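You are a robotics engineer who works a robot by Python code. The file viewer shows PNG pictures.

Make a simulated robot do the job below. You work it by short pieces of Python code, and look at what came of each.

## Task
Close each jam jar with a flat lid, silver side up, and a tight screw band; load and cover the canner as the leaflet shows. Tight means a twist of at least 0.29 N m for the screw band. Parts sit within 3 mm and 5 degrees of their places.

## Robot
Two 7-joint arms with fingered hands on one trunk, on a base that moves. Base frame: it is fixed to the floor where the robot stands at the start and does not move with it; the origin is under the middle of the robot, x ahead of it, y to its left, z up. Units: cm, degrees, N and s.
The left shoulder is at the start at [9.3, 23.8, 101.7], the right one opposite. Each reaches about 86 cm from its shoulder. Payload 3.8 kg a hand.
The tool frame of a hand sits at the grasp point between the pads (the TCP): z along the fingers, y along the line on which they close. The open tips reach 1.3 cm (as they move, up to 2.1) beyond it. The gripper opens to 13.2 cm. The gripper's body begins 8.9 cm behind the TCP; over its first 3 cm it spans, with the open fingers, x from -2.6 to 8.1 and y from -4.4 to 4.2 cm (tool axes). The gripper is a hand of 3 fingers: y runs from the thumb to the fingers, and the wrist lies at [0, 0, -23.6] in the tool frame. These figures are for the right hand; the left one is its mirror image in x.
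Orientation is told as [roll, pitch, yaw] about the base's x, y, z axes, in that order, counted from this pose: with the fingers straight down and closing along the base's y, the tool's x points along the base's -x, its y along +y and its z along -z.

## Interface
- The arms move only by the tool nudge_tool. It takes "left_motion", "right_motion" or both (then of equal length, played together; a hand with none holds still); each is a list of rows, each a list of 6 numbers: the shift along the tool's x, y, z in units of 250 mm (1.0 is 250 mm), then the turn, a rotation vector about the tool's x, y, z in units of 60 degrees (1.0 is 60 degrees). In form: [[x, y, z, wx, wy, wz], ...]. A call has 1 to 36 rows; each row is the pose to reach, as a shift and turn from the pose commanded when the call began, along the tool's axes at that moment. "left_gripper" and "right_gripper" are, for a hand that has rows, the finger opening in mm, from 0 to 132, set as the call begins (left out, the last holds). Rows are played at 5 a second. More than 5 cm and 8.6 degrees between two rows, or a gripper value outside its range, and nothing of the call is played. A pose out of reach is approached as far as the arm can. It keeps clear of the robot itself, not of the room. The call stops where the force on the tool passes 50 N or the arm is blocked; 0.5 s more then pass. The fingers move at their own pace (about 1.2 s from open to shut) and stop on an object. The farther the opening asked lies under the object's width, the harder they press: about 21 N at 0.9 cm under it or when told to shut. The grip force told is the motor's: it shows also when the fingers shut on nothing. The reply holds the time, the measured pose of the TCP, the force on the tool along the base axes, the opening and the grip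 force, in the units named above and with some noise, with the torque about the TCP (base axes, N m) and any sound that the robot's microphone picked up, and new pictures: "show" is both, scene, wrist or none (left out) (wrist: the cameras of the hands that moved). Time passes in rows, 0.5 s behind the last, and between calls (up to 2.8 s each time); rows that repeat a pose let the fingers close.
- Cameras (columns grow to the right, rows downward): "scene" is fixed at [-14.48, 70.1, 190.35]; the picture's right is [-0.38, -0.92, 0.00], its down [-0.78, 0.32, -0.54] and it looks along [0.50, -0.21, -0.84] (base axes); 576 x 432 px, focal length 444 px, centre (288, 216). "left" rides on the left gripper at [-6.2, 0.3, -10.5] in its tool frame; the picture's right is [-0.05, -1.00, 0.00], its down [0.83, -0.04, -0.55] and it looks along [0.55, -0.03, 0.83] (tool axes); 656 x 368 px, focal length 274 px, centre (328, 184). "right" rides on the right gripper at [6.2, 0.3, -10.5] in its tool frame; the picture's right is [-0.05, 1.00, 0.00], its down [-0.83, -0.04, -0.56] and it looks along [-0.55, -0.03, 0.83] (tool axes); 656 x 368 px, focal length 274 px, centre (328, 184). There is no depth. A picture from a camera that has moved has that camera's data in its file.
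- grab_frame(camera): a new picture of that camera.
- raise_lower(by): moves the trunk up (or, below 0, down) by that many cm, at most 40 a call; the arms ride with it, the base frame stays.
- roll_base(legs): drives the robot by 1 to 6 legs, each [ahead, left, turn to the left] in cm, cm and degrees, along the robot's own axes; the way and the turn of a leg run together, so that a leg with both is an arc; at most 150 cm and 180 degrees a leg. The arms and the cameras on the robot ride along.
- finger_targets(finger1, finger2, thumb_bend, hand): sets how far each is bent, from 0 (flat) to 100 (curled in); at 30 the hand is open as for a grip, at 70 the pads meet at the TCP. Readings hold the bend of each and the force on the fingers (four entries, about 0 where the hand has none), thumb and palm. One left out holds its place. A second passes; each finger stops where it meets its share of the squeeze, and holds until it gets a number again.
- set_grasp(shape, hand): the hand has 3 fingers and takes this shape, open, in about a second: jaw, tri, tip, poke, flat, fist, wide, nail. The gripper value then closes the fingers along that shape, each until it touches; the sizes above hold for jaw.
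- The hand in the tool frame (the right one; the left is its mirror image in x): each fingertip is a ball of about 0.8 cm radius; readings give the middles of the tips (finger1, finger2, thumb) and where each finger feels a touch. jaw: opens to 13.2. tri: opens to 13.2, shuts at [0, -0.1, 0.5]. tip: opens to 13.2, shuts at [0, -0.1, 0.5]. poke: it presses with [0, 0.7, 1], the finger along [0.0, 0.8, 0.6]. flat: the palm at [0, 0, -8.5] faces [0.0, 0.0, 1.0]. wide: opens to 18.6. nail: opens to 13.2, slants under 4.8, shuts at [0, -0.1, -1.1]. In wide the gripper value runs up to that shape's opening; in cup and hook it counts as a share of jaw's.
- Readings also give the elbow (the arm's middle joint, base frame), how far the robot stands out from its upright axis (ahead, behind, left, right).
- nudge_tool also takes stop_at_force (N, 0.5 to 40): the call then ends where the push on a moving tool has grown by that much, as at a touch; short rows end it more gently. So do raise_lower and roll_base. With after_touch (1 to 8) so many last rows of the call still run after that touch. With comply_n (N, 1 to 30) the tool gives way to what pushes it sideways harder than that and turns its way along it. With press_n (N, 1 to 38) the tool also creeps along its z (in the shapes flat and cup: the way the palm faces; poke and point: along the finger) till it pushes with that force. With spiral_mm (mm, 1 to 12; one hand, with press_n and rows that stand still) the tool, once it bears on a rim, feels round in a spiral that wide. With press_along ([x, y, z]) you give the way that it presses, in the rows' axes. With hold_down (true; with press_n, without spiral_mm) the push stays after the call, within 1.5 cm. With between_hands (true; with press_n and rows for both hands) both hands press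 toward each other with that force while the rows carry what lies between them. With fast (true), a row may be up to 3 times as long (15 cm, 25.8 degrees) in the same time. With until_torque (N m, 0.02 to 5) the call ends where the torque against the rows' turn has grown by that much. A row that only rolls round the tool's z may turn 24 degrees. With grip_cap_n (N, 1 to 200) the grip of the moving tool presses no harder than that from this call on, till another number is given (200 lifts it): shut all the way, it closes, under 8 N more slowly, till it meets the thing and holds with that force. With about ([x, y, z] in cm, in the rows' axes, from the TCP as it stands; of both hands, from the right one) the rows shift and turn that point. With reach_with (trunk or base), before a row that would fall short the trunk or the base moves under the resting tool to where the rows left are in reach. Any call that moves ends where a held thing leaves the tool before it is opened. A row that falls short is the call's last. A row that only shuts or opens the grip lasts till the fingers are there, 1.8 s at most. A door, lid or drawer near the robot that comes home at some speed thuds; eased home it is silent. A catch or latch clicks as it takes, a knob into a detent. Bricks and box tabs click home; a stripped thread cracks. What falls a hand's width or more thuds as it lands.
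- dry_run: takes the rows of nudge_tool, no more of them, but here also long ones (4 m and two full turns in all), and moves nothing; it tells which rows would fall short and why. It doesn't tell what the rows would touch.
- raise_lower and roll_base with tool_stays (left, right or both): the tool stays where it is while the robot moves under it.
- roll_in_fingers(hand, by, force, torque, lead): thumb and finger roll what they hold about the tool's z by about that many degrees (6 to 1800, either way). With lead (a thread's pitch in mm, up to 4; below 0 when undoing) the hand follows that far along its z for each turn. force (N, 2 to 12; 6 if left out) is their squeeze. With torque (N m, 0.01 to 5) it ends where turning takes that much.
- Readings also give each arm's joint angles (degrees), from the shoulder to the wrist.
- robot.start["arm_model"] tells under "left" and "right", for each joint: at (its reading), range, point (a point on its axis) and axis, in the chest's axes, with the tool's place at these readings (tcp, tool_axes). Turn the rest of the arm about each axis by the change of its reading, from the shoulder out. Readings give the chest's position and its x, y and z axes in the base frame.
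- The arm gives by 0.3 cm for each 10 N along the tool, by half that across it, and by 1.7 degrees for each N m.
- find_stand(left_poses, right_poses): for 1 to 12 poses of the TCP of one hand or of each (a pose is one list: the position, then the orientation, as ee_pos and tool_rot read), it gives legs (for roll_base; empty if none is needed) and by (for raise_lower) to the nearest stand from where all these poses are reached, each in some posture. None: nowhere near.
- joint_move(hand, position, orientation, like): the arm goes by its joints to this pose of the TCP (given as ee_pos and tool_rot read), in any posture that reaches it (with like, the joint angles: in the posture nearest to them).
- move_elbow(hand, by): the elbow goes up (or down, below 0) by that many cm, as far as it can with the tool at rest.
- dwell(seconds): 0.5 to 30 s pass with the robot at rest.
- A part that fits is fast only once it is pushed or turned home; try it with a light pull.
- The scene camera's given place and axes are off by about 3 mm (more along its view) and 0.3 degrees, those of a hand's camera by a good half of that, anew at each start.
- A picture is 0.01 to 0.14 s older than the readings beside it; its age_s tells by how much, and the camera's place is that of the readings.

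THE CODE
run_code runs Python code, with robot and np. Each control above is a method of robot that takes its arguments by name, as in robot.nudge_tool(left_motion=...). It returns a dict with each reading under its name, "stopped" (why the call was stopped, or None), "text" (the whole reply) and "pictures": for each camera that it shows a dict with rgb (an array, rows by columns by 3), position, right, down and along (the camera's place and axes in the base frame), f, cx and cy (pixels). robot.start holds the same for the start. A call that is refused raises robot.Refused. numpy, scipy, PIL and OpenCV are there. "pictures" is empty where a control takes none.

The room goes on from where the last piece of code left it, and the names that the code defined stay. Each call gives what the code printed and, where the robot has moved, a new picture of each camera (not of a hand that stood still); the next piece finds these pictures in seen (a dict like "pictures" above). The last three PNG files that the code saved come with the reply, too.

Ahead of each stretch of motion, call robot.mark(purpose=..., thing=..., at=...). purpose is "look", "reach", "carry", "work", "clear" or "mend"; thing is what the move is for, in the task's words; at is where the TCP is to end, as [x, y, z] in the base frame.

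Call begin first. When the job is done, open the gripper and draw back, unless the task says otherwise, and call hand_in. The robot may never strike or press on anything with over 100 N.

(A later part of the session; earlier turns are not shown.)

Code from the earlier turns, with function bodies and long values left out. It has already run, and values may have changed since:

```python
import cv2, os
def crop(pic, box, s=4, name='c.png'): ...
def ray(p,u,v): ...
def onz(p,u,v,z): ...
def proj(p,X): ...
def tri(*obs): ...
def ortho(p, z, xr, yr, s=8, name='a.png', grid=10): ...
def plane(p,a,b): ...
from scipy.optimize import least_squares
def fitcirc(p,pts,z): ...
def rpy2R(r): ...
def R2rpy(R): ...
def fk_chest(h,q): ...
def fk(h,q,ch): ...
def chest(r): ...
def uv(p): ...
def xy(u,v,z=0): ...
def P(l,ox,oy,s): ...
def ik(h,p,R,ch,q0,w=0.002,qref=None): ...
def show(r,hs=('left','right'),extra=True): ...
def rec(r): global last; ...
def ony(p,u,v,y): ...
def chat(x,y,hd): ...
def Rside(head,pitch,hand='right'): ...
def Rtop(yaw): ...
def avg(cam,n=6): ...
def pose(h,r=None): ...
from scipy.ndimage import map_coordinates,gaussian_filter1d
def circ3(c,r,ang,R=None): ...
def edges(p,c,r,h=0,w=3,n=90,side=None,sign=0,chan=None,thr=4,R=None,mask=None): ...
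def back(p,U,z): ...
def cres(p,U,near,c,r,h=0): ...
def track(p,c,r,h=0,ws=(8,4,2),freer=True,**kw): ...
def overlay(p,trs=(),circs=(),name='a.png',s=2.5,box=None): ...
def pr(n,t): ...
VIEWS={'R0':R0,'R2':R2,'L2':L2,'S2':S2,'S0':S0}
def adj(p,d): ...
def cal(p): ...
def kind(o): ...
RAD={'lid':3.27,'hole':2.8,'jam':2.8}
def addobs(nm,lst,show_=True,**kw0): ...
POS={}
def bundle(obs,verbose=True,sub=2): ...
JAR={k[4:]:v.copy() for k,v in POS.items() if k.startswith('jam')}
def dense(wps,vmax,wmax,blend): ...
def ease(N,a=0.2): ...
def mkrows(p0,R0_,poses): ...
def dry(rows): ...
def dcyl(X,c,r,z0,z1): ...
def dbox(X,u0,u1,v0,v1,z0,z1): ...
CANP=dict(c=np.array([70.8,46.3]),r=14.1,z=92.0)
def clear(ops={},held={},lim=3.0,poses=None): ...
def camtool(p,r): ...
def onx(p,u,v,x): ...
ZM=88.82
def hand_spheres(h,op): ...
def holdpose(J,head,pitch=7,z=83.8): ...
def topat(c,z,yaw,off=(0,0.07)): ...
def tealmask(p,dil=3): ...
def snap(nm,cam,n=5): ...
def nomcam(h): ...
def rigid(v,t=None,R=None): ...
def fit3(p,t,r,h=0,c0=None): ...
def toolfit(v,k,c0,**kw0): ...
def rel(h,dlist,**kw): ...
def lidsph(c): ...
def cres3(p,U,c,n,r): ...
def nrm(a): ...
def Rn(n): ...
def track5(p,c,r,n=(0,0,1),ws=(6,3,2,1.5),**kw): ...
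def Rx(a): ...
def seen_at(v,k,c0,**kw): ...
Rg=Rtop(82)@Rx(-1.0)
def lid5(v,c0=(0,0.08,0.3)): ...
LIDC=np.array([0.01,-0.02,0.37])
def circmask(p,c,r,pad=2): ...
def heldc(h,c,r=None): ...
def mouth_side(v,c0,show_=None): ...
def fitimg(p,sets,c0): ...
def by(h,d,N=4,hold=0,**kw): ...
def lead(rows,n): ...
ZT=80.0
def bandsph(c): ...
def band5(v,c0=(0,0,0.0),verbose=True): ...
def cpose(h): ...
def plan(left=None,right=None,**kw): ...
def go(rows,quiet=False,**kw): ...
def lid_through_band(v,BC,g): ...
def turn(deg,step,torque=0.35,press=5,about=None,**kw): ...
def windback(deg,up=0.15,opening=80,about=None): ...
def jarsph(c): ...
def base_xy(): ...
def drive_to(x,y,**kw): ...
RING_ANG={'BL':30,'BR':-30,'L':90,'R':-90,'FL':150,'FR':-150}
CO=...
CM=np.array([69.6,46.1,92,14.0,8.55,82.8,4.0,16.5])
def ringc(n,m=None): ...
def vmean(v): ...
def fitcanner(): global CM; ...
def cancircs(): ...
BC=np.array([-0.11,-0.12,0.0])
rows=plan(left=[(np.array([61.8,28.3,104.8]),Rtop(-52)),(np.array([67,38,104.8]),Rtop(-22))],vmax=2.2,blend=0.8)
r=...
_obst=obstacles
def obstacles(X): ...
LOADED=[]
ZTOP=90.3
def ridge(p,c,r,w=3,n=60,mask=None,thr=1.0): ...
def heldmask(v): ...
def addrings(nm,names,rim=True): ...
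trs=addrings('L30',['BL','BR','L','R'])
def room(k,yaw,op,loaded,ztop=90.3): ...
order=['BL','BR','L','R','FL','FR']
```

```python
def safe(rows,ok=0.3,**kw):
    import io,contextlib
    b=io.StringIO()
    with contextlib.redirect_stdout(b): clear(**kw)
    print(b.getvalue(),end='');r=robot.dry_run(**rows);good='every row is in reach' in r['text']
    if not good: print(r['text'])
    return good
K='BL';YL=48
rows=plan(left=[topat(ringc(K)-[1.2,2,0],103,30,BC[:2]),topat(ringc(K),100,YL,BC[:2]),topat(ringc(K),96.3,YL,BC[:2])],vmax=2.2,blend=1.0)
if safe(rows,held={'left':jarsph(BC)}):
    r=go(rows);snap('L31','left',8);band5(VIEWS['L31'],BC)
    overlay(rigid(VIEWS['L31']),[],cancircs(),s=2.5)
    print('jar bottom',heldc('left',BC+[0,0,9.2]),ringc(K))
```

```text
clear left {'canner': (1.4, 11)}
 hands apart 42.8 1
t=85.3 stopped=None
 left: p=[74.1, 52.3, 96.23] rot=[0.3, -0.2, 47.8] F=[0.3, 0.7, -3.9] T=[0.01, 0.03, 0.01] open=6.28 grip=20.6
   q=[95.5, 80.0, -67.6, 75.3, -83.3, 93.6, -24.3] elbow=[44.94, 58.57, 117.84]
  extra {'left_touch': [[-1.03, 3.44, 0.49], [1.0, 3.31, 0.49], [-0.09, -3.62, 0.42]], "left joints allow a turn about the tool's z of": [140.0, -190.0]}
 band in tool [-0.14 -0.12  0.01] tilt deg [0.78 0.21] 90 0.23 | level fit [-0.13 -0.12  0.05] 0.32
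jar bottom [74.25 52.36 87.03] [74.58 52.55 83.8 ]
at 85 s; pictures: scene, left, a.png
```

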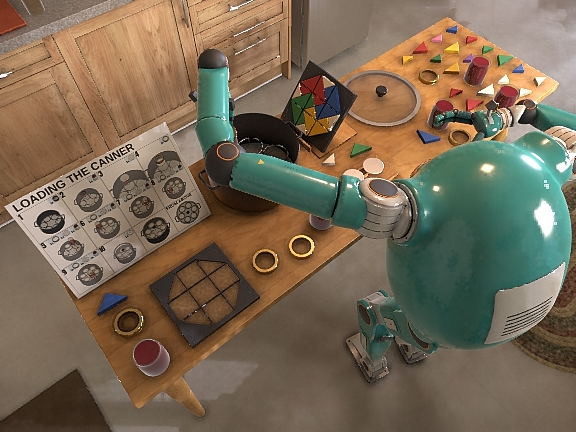

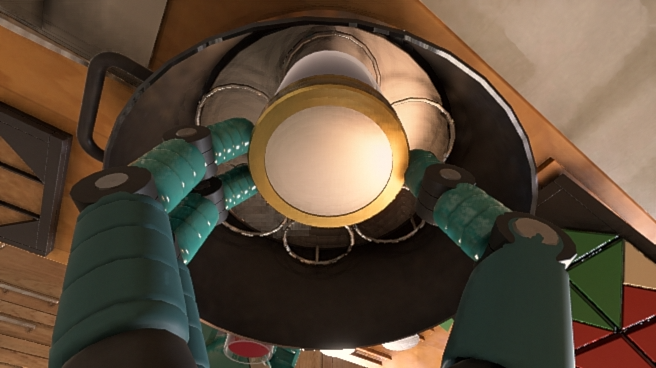

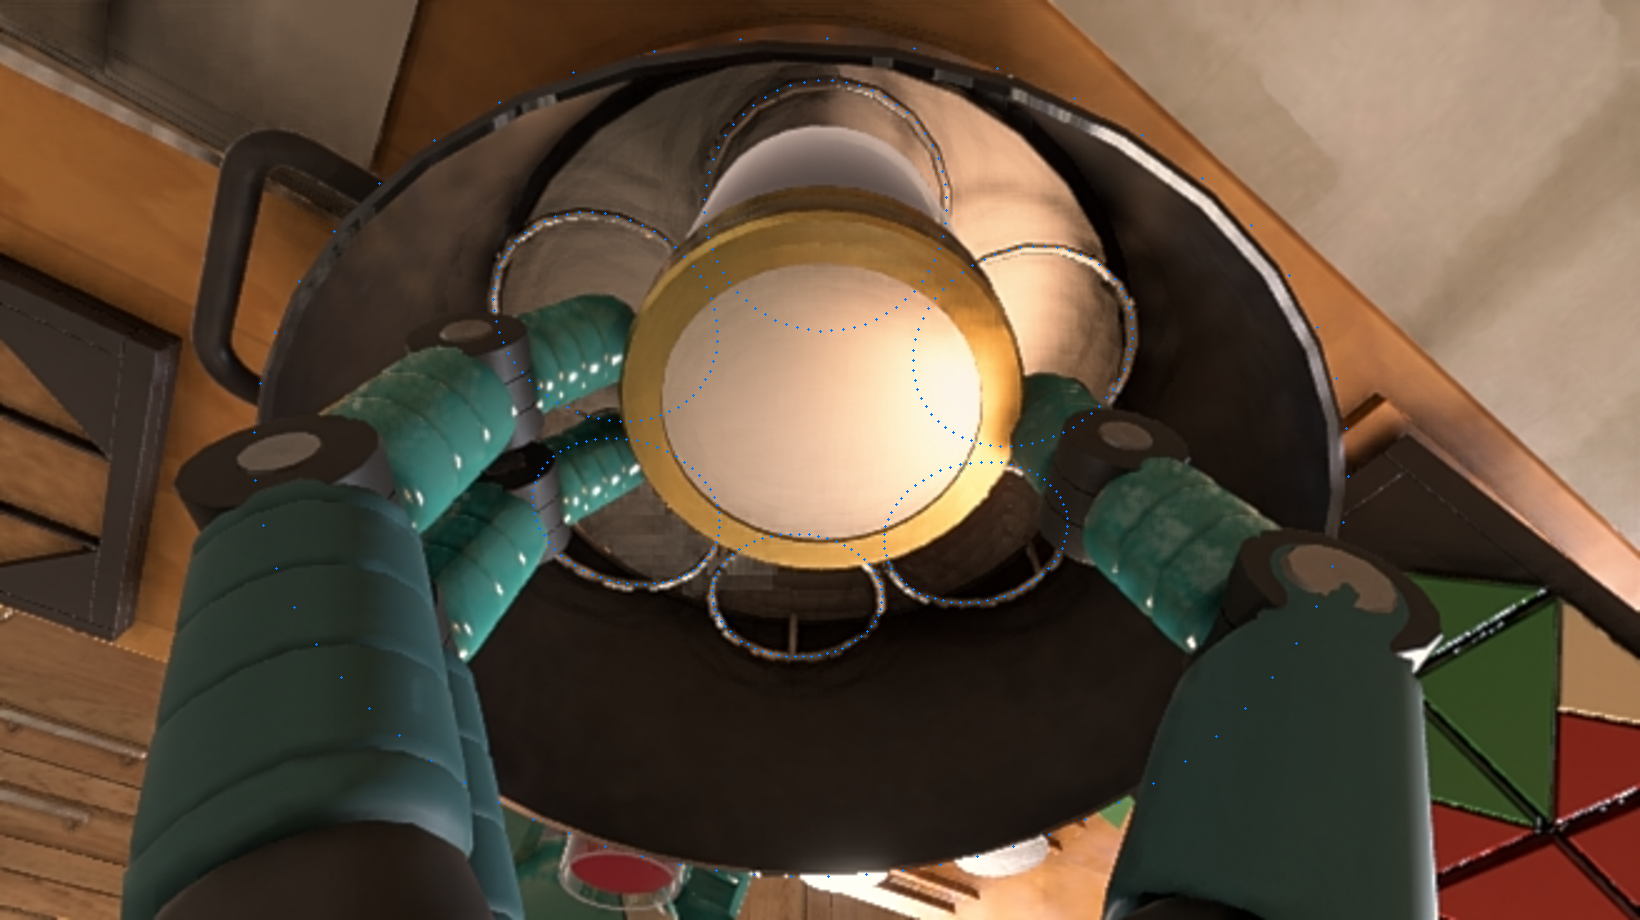

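```python
trs=addrings('L31',list(RING_ANG));fitcanner()
def canshift(nm):
    p=rigid(VIEWS[nm]);cs=[c for c in CO if c[0]==nm and c[1]!='rim']
    def f(d): return np.concatenate([cres(p,np.array(U),np.zeros(len(U),bool),ringc(w)+d,CM[6]) for v,w,U in cs])
    s=least_squares(f,np.zeros(3),loss='soft_l1',f_scale=.5);print(' rack seen shifted by',s.x,'rms',np.std(s.fun).round(2));return s.x
d=canshift('L31')
p0,Rc=cpose('left');bot=heldc('left',BC+[0,0,7.5]);corr=(ringc(K)+d-bot)[:2];print('corr',corr)
ps=[(p0+np.r_[corr*min(1,(i+1)/2),-dz],Rc) for i,dz in enumerate([.5,1.1,1.7,2.3,2.8,3.3,3.8,4.3,4.7,5.1,5.4,5.7,6.0,6.3,6.6,6.9])]
r=go({'left_motion':mkrows(p0,Rc,ps)},stop_at_force=3)
snap('L32','left',6);band5(VIEWS['L32'],BC)
overlay(rigid(VIEWS['L32']),[],cancircs(),s=2.5)
```

```text
canner [68.61 46.34 93.39 13.9   8.58 83.92  3.9  16.33] sd [0.05 0.05 0.06 0.03 0.02 0.08 0.01 0.09] rms 1.2
   L29 [-0.05  0.03  0.03 -0.05  0.03 -0.12]
   L30 [ 0.07  0.    0.02 -0.06  0.01  0.04]
   L31 [ 0.03 -0.   -0.03 -0.01 -0.14 -0.02]
   S0 [ 0.06  0.03 -0.16 -0.    0.01  0.  ]
 rack seen shifted by [-0.03 -0.08 -0.08] rms 0.65
corr [0.25 0.11]
t=89.1 stopped=stopped in row 15 (left hand): the force on the tool changed by as much as was asked; the commanded pose now lies on the row's line, as far along as the tool got
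 left: p=[74.44, 52.6, 90.25] rot=[0.3, -0.2, 47.8] F=[0.4, 0.4, -3.4] T=[-0.01, 0.06, 0.03] open=6.28 grip=21.4
   q=[90.7, 78.4, -70.6, 75.2, -84.0, 85.9, -24.6] elbow=[45.26, 58.54, 115.84]
  extra {'left_touch': [[-1.13, 3.35, 0.51], [1.06, 3.32, 0.57], [-0.1, -3.59, 0.44]], "left joints allow a turn about the tool's z of": [140.0, -190.0], 'stopped in row 15 (left hand)': "the force on the tool changed by as much as was asked; the commanded pose now lies on the row's line, as far along as the tool got"}
 band in tool [-0.15 -0.12  0.  ] tilt deg [0.58 0.33] 90 0.2 | level fit [-0.14 -0.12  0.03] 0.26
at 89 s; pictures: scene, left, a.png
```

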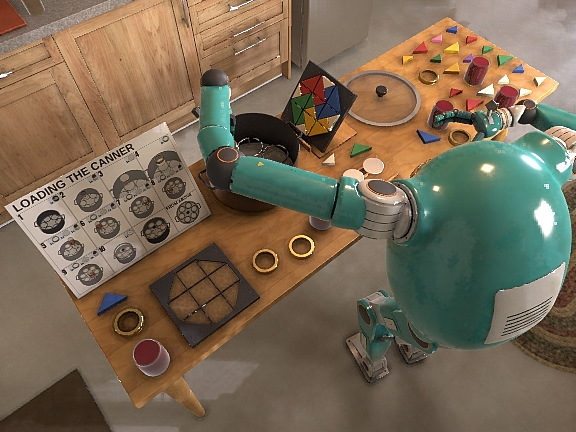

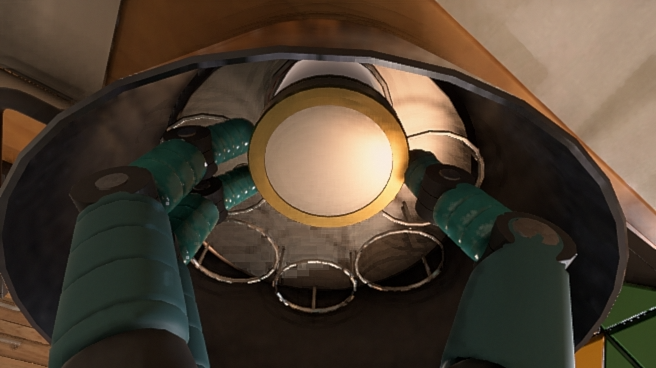

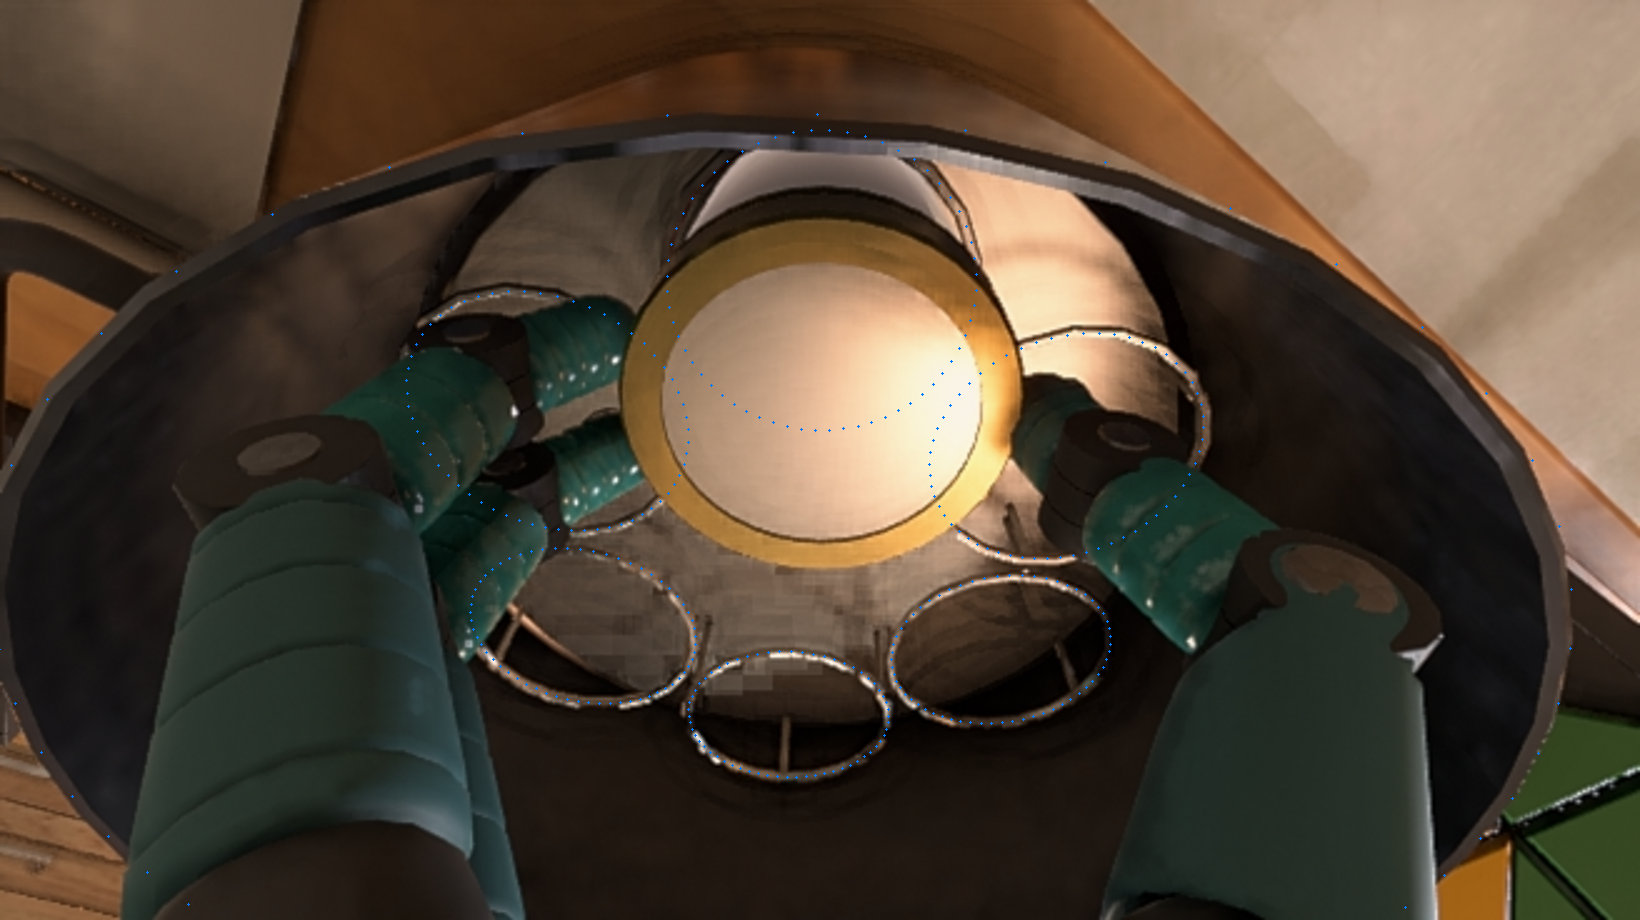

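```python
trs=addrings('L32',['BR','L','R','FL','FR'],rim=False);d=canshift('L32');BC32=np.array([-0.15,-0.12,0.0])
print('jar top',heldc('left',BC32),'ring',ringc(K)+d)
ZTOP=90.22;LOADED.append(K)
robot.mark(purpose='clear',thing='jam jar',at=[74,52,98])
p0,Rc=cpose('left')
rows=plan(left=[(p0+[0,0,4],Rc),(p0+[-1,-1.5,8],Rtop(54))],vmax=2.2,blend=.8);clear({'left':7.8})
rows['left_motion']=[[0,0,0.1/25,0,0,0]]*3+rows['left_motion']
r=go(rows,left_gripper=78)
snap('L33','left',6)
def checkjar(nm,k):
    v=VIEWS[nm];p=rigid(v);t=track(p,np.r_[ringc(k)[:2],ZTOP],RAD['hole'],ws=(6,3,2,1.5),freer=False)
    t5=track5(p,t['c'],RAD['hole'],ws=(2,1.5));print(' jar',k,t['c'],t['n'],round(t['rms'],2),'| 5dof',t5['c'],np.degrees(t5['n_'][:2]),'ring',ringc(k));return t
t=checkjar('L33',K);trs=addrings('L33',['BR','L','R','FL','FR'],rim=False);d=canshift('L33');print('off',t['c'][:2]-ringc(K)[:2]-d[:2])
overlay(rigid(VIEWS['L33']),[t]+trs,[],s=2.5)
```

```text
rack seen shifted by [-0.1  -0.03  0.01] rms 1.1
jar top [74.63 52.63 90.25] ring [74.43 52.51 83.92]
 clear left {'canner': (1.5, 1), 'in_BL': (0.4, 1)}
 hands apart 58.3 5
t=91.1 stopped=None
 left: p=[73.5, 51.01, 98.31] rot=[0.0, -0.1, 54.0] F=[-0.4, 0.4, 0.4] T=[-0.02, 0.01, -0.01] open=7.66 grip=0.0
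   q=[97.7, 81.1, -67.6, 78.5, -82.1, 95.3, -15.3] elbow=[44.53, 58.77, 118.85]
  extra {"left joints allow a turn about the tool's z of": [150.0, -190.0]}
 jar BL [74.81 52.65 90.22] 89 0.14 | 5dof [74.8  52.63 90.11] [0.32 0.43] ring [74.53 52.54 83.92]
 rack seen shifted by [ 0.1   0.02 -0.03] rms 0.5
off [0.17 0.09]
at 91 s; pictures: scene, left, a.png
```

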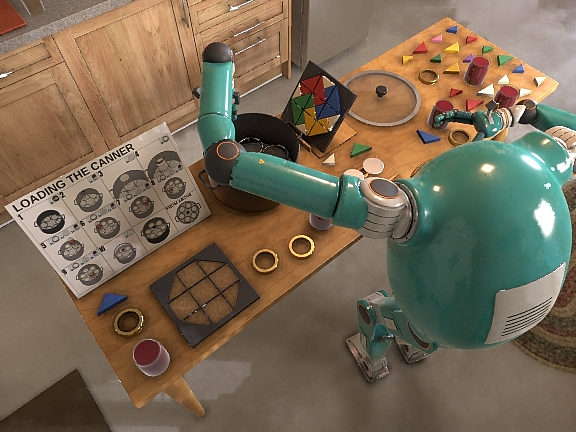

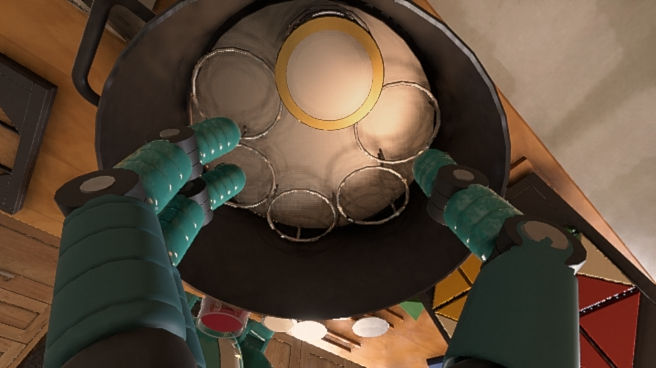

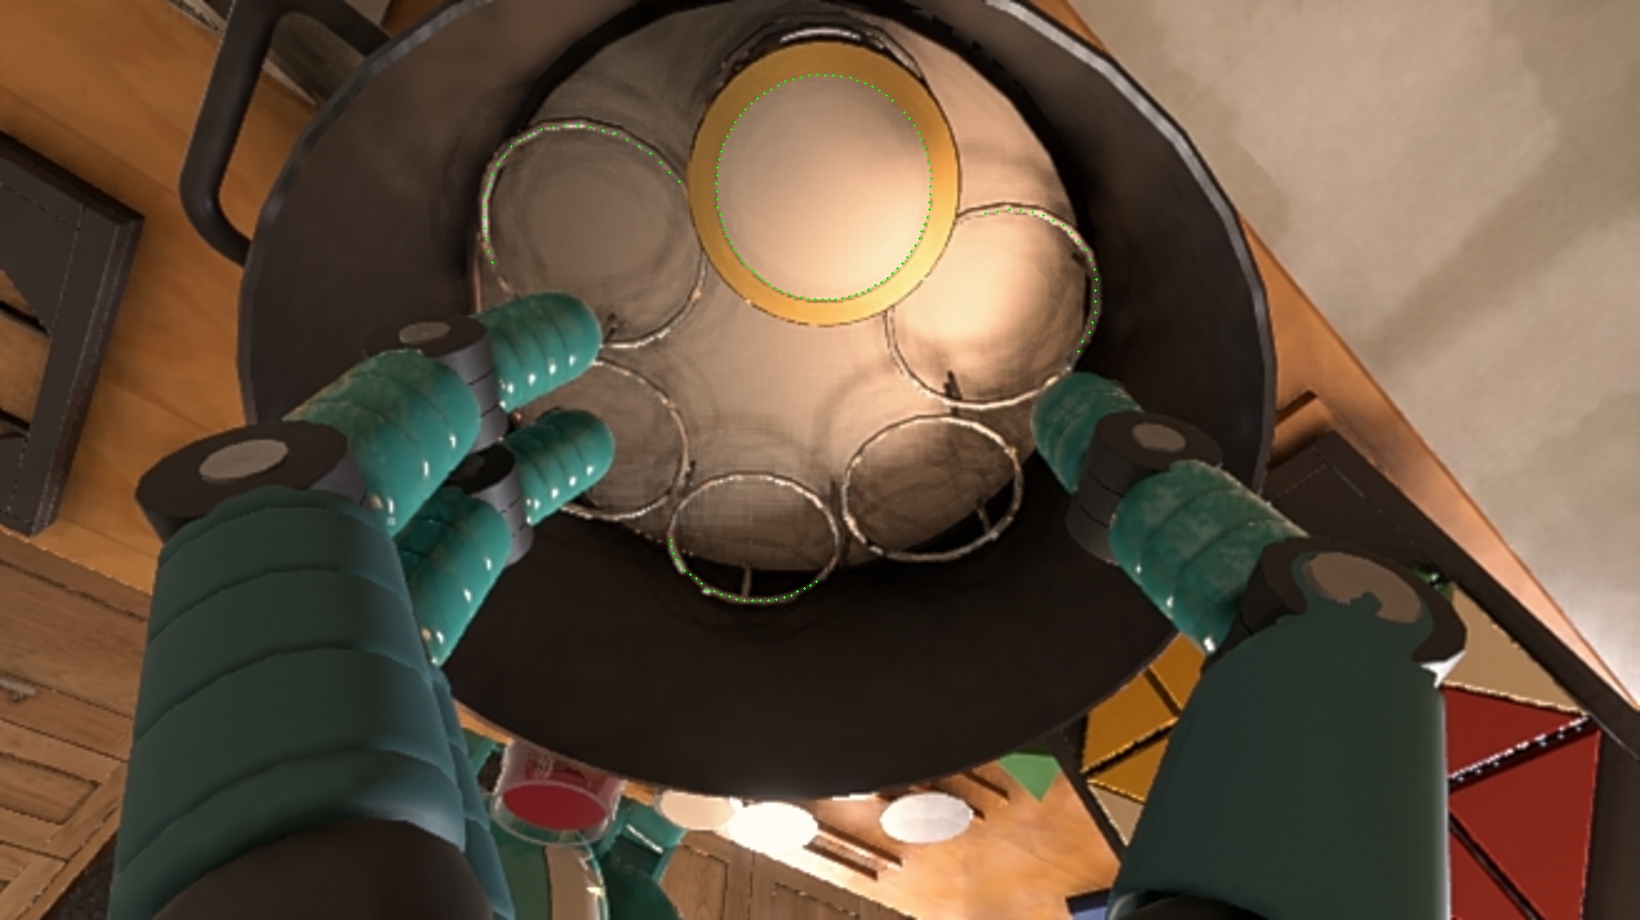

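```python
def goto_lid(k,yaw,via,nm):
    global Rg
    c=POS['lid_'+k];Rg=Rtop(yaw)@Rx(-0.7)
    robot.mark(purpose='reach',thing='flat lid',at=[float(c[0]),float(c[1]),82.2])
    hover=(np.r_[c[:2],85.6]-Rg@np.array([0,.05,0]),Rg)
    rows=plan(left=via+[(hover[0]+[0.5,1.2,4],Rg),hover],vmax=3.6,blend=1.2)
    if not safe(rows): return
    r=go(rows);snap(nm,'left');return seen_at(VIEWS[nm],'lid',c)
c,t=goto_lid('BR',106.5,[(np.array([62.5,26,97.6]),Rtop(88))],'L34')
```

```text
clear left {'rack': (2.8, 16), 'stand': (2.0, 11)}
 hands apart 14.6 16
t=94.8 stopped=None
 left: p=[56.6, 10.88, 85.74] rot=[0.9, 0.0, 106.6] F=[-1.0, 0.3, -0.3] T=[-0.01, 0.0, 0.02] open=7.66 grip=0.1
   q=[102.5, 40.5, -79.5, 114.2, -93.1, 83.1, 112.1] elbow=[56.92, 40.53, 112.94]
  extra {"left joints allow a turn about the tool's z of": [280.0, -60.0]}
 seen lid [56.52 11.03 81.85] map [56.56 10.97 81.87] rms 0.18 90
at 95 s; pictures: scene, left
```

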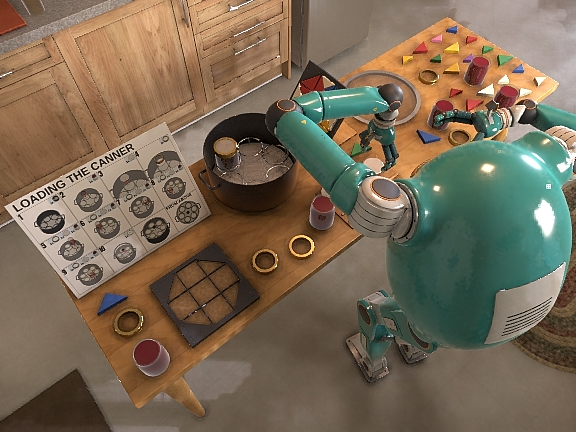

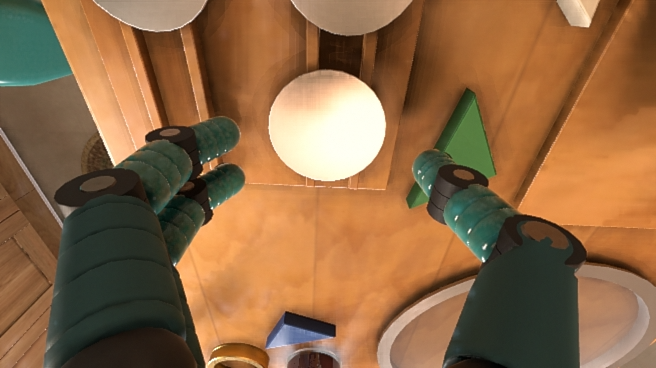

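```python
def down_to_lid(c,nm,zl=0.31):
    p0,Rc=cpose('left');Rm=pose('left')[1]
    pg=c-Rm@np.array([0,0.03,zl])
    r=go(plan(left=[(pg,Rc)],N=6));print(r['left_fingertips'],r['left_finger forces'])
    snap(nm,'left');return lid5(VIEWS[nm],(0,0.03,zl))
c5,n,t=down_to_lid(c,'L35')
```

```text
t=96.4 stopped=None
 left: p=[56.59, 11.11, 82.11] rot=[0.9, 0.0, 106.5] F=[-0.4, 0.2, 1.0] T=[-0.01, 0.08, -0.02] open=7.7 grip=0.1
   q=[99.1, 39.4, -82.1, 113.0, -97.6, 80.7, 111.6] elbow=[56.66, 40.66, 110.83]
  extra {'left_touch': [[-1.3, 4.92, 1.37], [1.07, 4.92, 1.4], None], "left joints allow a turn about the tool's z of": [280.0, -60.0]}
[[-1.23, 4.72, 0.45], [1.15, 4.69, 0.54], [0.04, -4.88, 0.35]] [0.3, 0.7, 0.0, 0.0, 0.0, 0.1]
 lid in tool [0.06 0.09 0.28] tilt deg [-0.6   0.89] z at f1,f2,thumb [0.34 0.32 0.23] 90 0.2
at 96 s; pictures: scene, left
```

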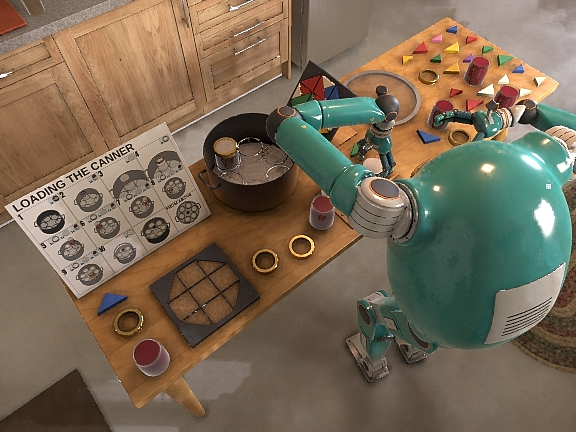

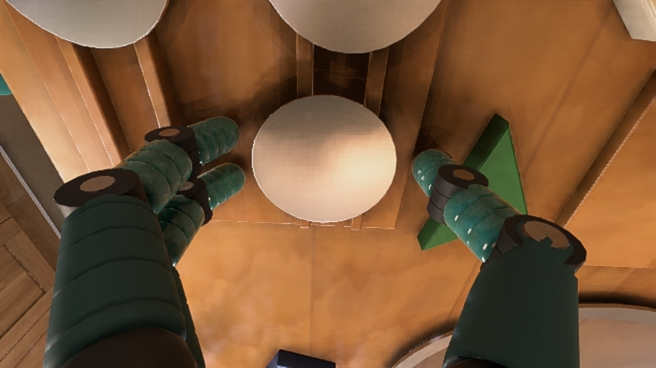

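```python
def close_lid(nm,up=0.05,cap=6):
    r=rel('left',[[0,0,-up]]*5,left_gripper=60,grip_cap_n=cap);print(r['left_fingertips'],r['left_finger forces'])
    snap(nm,'left');return lid5(VIEWS[nm],(0,0.0,0.33))
c5,n,t=close_lid('L36')
```

```text
t=98.1 stopped=None
 left: p=[56.58, 11.1, 82.16] rot=[0.9, 0.0, 106.5] F=[0.9, 0.4, 1.2] T=[0.0, 0.03, 0.02] open=5.96 grip=0.6
   q=[99.1, 39.4, -82.1, 113.1, -97.5, 80.8, 111.7] elbow=[56.66, 40.66, 110.83]
  extra {'left_mean force': [0.0, -0.09, 0.82], 'left_touch': [[-0.99, 3.41, 0.8], [0.97, 3.48, 0.64], [0.12, -3.13, 0.32]], 'right_mean force': [0.12, 0.08, 0.07], "left joints allow a turn about the tool's z of": [280.0, -60.0]}
[[-1.19, 3.73, 0.51], [1.21, 3.92, 0.48], [0.02, -3.96, 0.43]] [1.3, 1.4, 0.1, 0.0, 1.8, 0.0]
 lid in tool [0.11 0.05 0.27] tilt deg [-0.53  0.99] z at f1,f2,thumb [0.33 0.32 0.21] 78 0.18
at 98 s; pictures: scene, left
```

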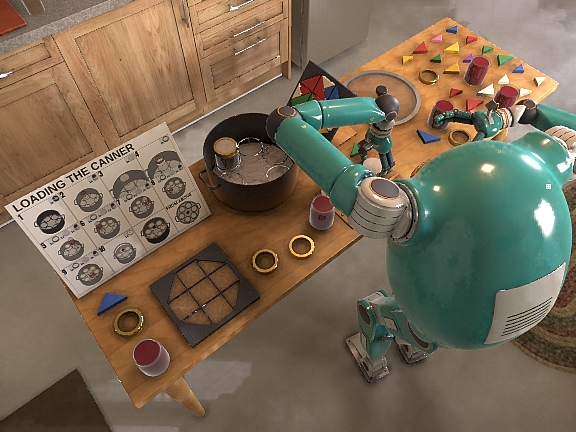

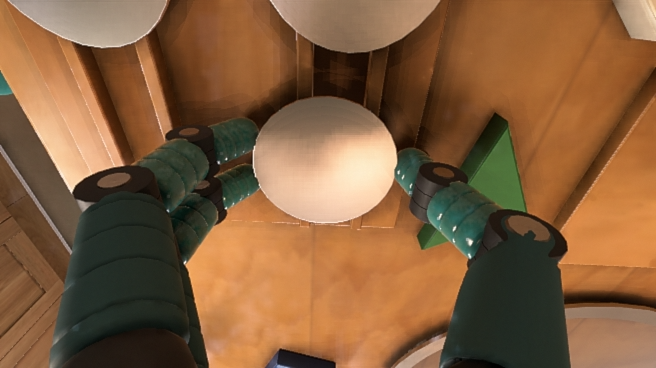

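```python
def lift_lid(nm,to,yaw,z=93.3):
    global LIDC
    p0,Rc=cpose('left');Rl=Rtop(yaw)@Rx(-0.7)
    rows=plan(left=[(p0+[0,0,4],Rc),(np.r_[to,z],Rl)],vmax=1.7,blend=1.5)
    if not safe(rows,held={'left':lidsph([0,0,.3])}): return False
    r=go(rows);print(r['left_finger forces'])
    snap(nm,'left');c,n,t=lid5(VIEWS[nm],(0.05,0.0,0.3));LIDC=c
    return r['stopped'] is None and r['left_finger forces'][4]>0.5
JAR['J4']=np.array([65.45,-18.95,ZM]);J=JAR['J4']
robot.mark(purpose='carry',thing='flat lid',at=[float(J[0]),float(J[1]),89.4])
ok=lift_lid('L37',base_xy()+[37.3,3.3],80)
if ok:
    r=drive_to(28.2,-22.3);print(r['left_finger forces'])
    snap('L38','left');lid5(VIEWS['L38'],LIDC)
    overlay(rigid(VIEWS['L38']),[],[(J,3.21),(J,2.92)],box=(200,30,460,240),s=5)
```

```text
clear left {'table': (1.6, 1), 'rack': (0.1, 1)}
 hands apart 14.9 3
t=100.2 stopped=None
 left: p=[56.17, 12.4, 93.23] rot=[0.7, 0.2, 80.2] F=[-1.6, 0.5, -0.6] T=[0.02, -0.01, -0.04] open=6.02 grip=0.8
   q=[107.8, 45.4, -72.6, 117.3, -83.8, 89.2, 85.3] elbow=[56.41, 42.3, 117.02]
  extra {'left_touch': [[-0.84, 3.14, 0.36], [0.95, 3.31, 0.35], [0.04, -3.21, 0.32]], "left joints allow a turn about the tool's z of": [250.0, -90.0]}
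[0.7, 0.7, 0.0, 0.0, 1.3, 0.0]
 lid in tool [0.14 0.03 0.27] tilt deg [0.51 1.  ] z at f1,f2,thumb [0.31 0.33 0.21] 66 0.2
t=103.6 stopped=None
 left: p=[65.47, -19.54, 93.19] rot=[0.8, 0.3, 79.9] F=[0.2, 0.6, -0.9] T=[-0.04, -0.03, 0.0] open=6.02 grip=0.4
   q=[107.8, 45.4, -72.6, 117.3, -83.8, 89.2, 85.4] elbow=[65.86, 10.49, 116.81]
 right: p=[59.32, -39.46, 94.55] rot=[-0.6, 80.2, -100.6] F=[0.8, -0.3, 0.0] T=[0.0, 0.03, 0.06] open=10.16 grip=0.0
   q=[-5.2, 69.7, 5.7, 130.6, 142.7, -46.1, 5.3] elbow=[29.19, -76.85, 101.39]
 base=[27.96, -22.24, -0.3] chest=[30.31, -22.23, 113.05] pitch=19.8
[0.7, 0.7, 0.1, 0.1, 1.3, 0.0]
 lid in tool [0.09 0.07 0.22] tilt deg [-0.07  2.01] z at f1,f2,thumb [0.33 0.33 0.11] 69 0.29
at 104 s; pictures: scene, right, left, a.png
```

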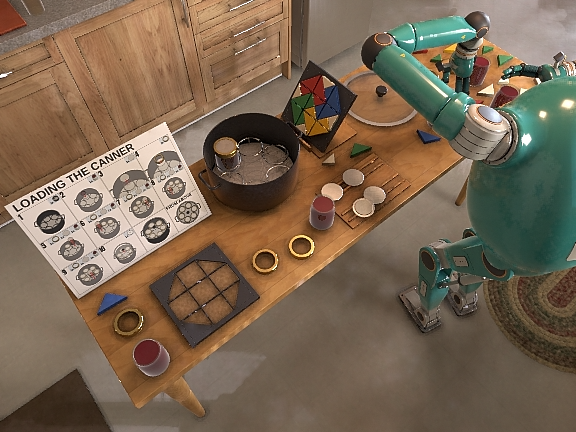

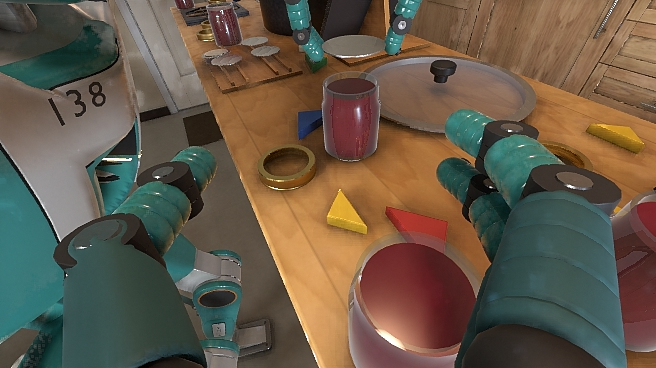

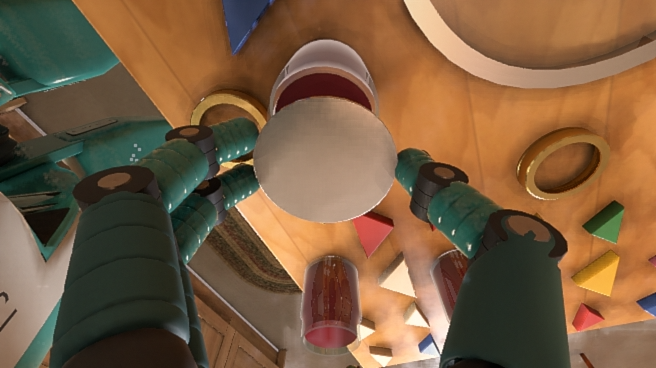

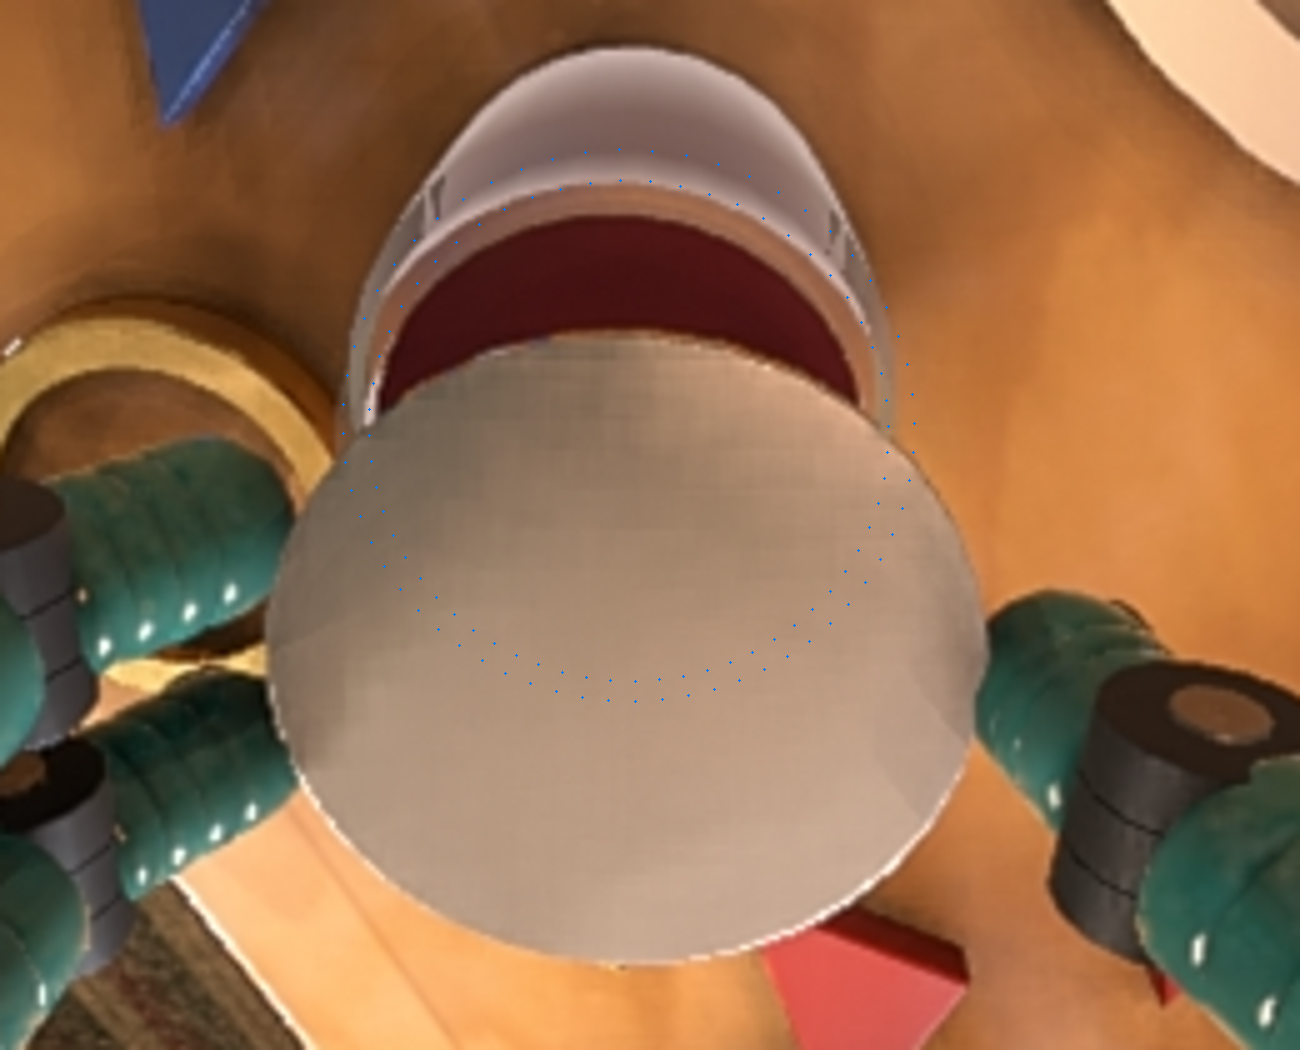

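```python
def mouth_top(nm,g,ws=(6,3,2,1.5),show_=True,both=True):
    v=VIEWS[nm];p=rigid(v);m=circmask(p,heldc('left',LIDC,v['rd']),3.3,3);ts=[]
    if both:
        t1=track(p,g,2.92,ws=ws,freer=False,side='near',chan=(0,1,0),sign=1,mask=m,n=150);pr(' inner',t1)
        if t1: g=t1['c'];ts.append(t1);ws=(2,1.5)
    t2=track(p,g,3.21,ws=ws,freer=False,side='near',chan=(-.5,0,1),sign=1,mask=m,n=150);pr(' outer',t2)
    if t2: ts.append(t2)
    if show_: overlay(p,ts,box=(240,30,420,150),s=7)
    c=np.mean([t['c'] for t in ts],0);print(' mouth-lid',c-heldc('left',LIDC,v['rd']));return c
LIDC=np.array([0.10,0.05,0.28])
Jm=mouth_top('L38',J+[-.15,-.3,0])
def over_mouth(Jm,ztop,N=6):
    p0,Rc=cpose('left');d=np.r_[Jm[:2],ztop]-heldc('left',LIDC)
    r=go(plan(left=[(p0+d,Rc)],N=N));print(r['left_finger forces']);return r
r=over_mouth(Jm,89.9)
snap('L39','left');snap('R39','right');Jm=mouth_top('L39',Jm,ws=(3,2,1.5),both=False)
crop(VIEWS['R39'],(280,30,430,170),7,'b.png')
```

```text
inner (array([ 65.27, -19.26,  88.82]), 2.92, 50, 0.2)
 outer (array([ 65.27, -19.25,  88.82]), 3.21, 47, 0.24)
 mouth-lid [-0.13  0.38 -4.09]
t=105.1 stopped=None
 left: p=[65.47, -19.04, 90.24] rot=[0.8, 0.2, 79.9] F=[0.0, -0.3, -0.9] T=[-0.01, 0.0, 0.0] open=6.02 grip=0.8
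   q=[104.8, 45.1, -74.8, 118.3, -87.9, 87.2, 85.7] elbow=[66.05, 10.69, 115.37]
  extra {'left_touch': [[-0.76, 3.18, 0.44], [1.09, 3.21, 0.35], [0.17, -3.18, 0.26]], "left joints allow a turn about the tool's z of": [250.0, -80.0]}
[0.6, 0.7, 0.1, 0.0, 1.2, 0.1]
 outer None
numpy/_core/fromnumeric.py:3860: RuntimeWarning: Mean of empty slice.
  return _methods._mean(a, axis=axis, dtype=dtype,
numpy/_core/_methods.py:144: RuntimeWarning: invalid value encountered in scalar divide
  ret = ret.dtype.type(ret / rcount)
 mouth-lid [nan nan nan]
at 105 s; pictures: scene, left, a.png, b.png
```

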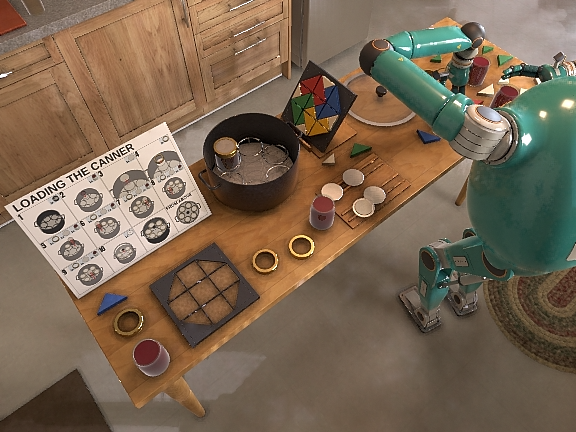

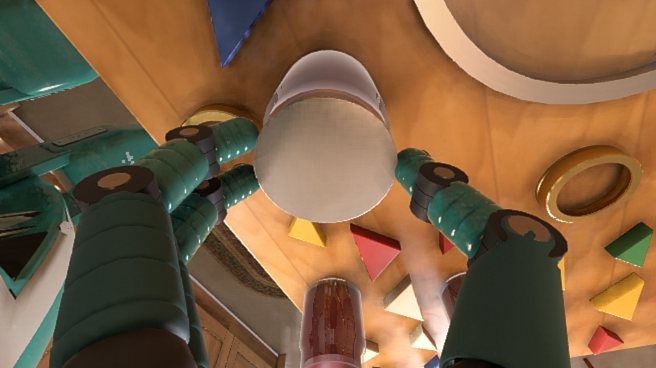

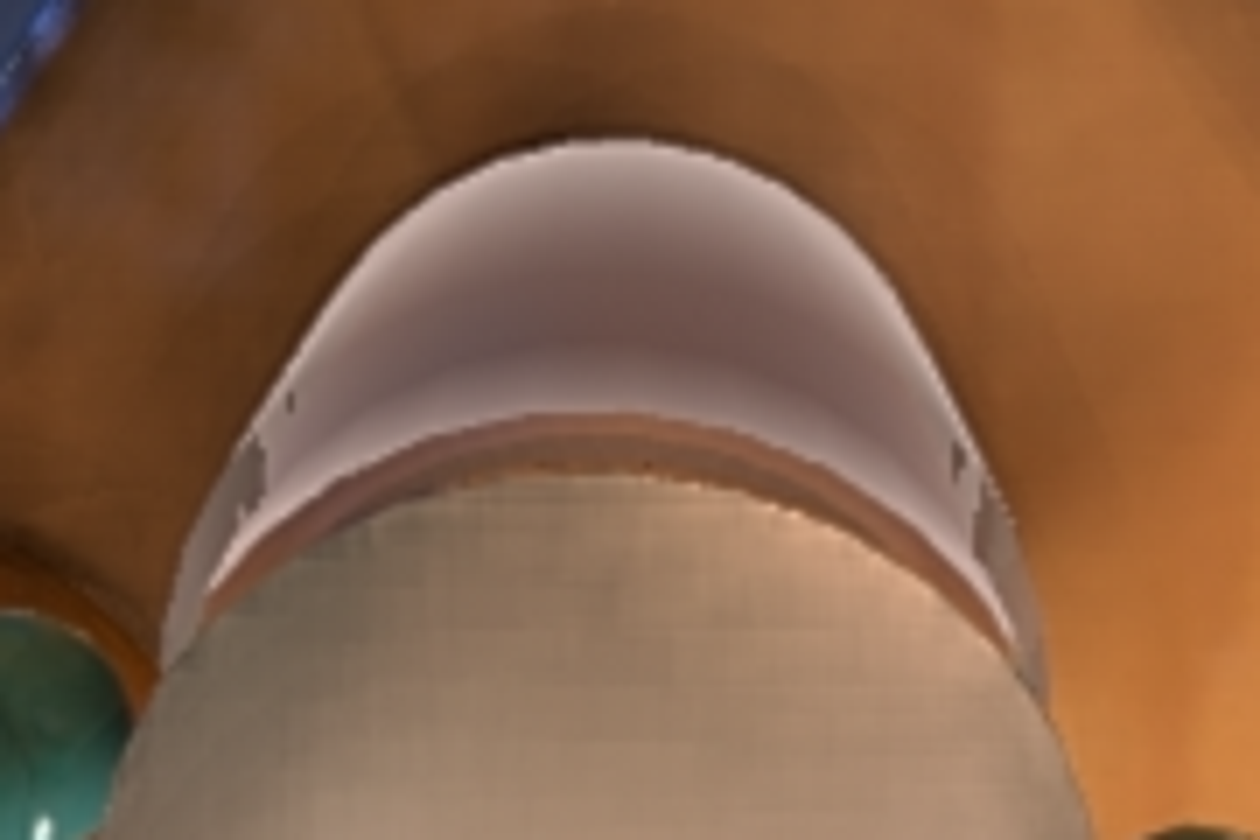

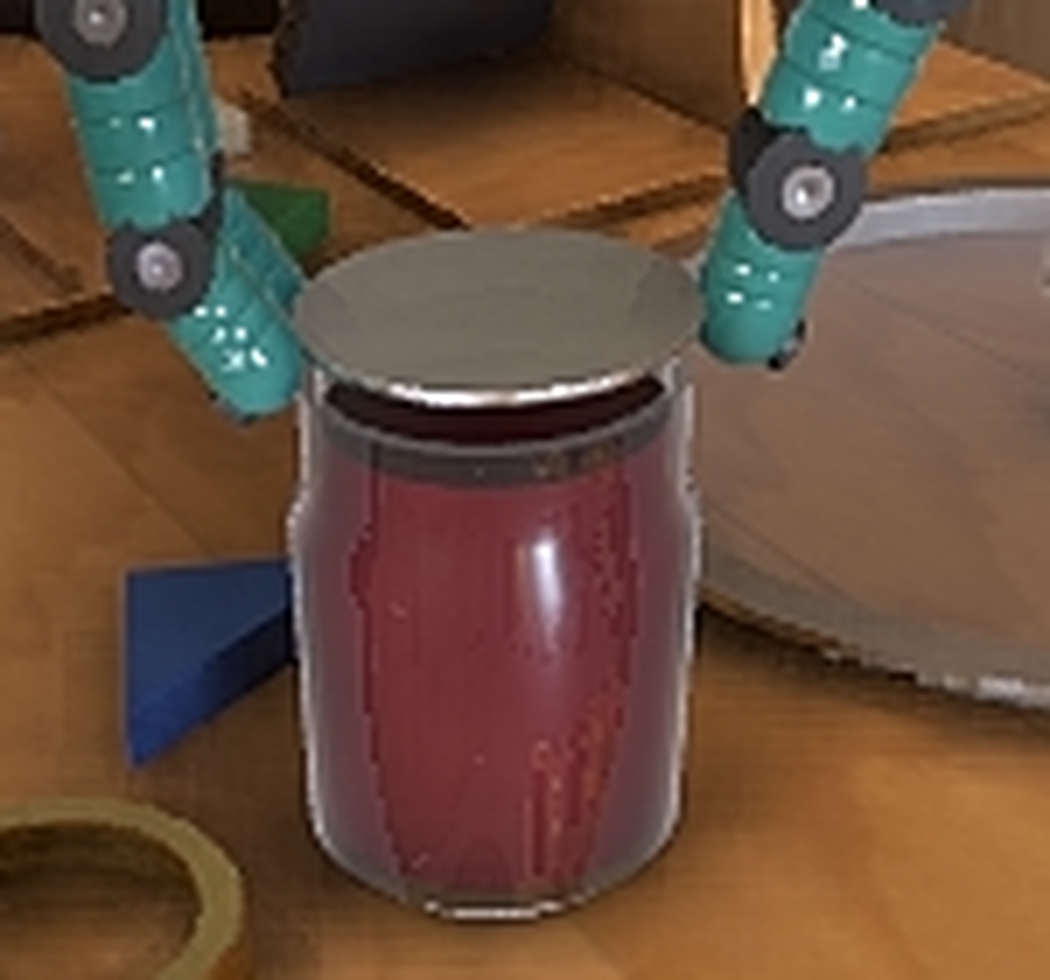

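```python
def mouth_top(nm,g,ws=(6,3,2,1.5),show_=True,both=True):
    v=VIEWS[nm];p=rigid(v);m=circmask(p,heldc('left',LIDC,v['rd']),3.255,2);ts=[];g=np.r_[g[:2],ZM]
    if both:
        t1=track(p,g,2.92,ws=ws,freer=False,side='near',chan=(0,1,0),sign=1,mask=m,n=150);pr(' inner',t1)
        if t1: g=t1['c'];ts.append(t1);ws=(2,1.5)
    t2=track(p,g,3.21,ws=ws,freer=False,side='near',chan=(-.5,0,1),sign=1,mask=m,n=150,thr=3);pr(' outer',t2)
    if t2: ts.append(t2)
    if show_: overlay(p,ts,box=(240,30,420,150),s=7)
    if not ts: return None
    c=np.mean([t['c'] for t in ts],0);print(' mouth-lid',c-heldc('left',LIDC,v['rd']));return c
Jm=mouth_top('L39',heldc('left',LIDC),ws=(4,3,2,1.5),both=False)
```

```text
outer (array([ 65.41, -19.08,  88.82]), 3.21, 40, 0.12)
 mouth-lid [ 0.01  0.05 -1.14]
at 105 s; pictures: a.png
```

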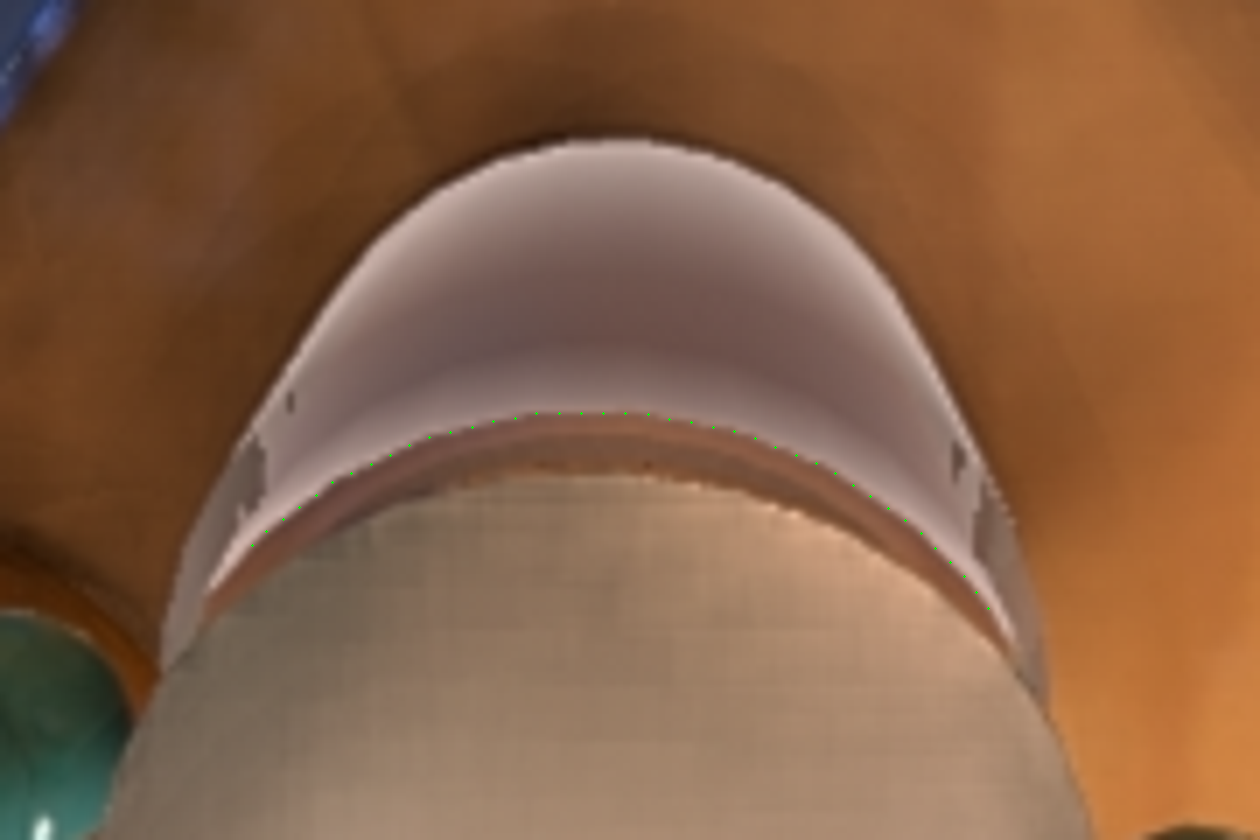

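```python
ZM=88.88
r=by('left',[0.0,0.02,-0.88],N=4);print(r['left_finger forces'])
snap('R40','right');crop(VIEWS['R40'],(290,40,420,120),9,'b.png')
```

```text
t=106.2 stopped=None
 left: p=[65.34, -19.21, 89.47] rot=[0.8, 0.3, 79.9] F=[-0.4, -0.3, 0.2] T=[0.02, -0.01, 0.0] open=6.02 grip=0.7
   q=[104.0, 44.7, -75.4, 118.1, -89.0, 86.7, 85.7] elbow=[65.55, 11.04, 114.76]
  extra {'left_touch': [[-0.76, 3.26, 0.37], [1.05, 3.17, 0.41], [0.13, -3.09, 0.23]], "left joints allow a turn about the tool's z of": [250.0, -80.0]}
[0.6, 0.8, 0.0, 0.0, 1.2, 0.0]
at 106 s; pictures: scene, left, b.png
```

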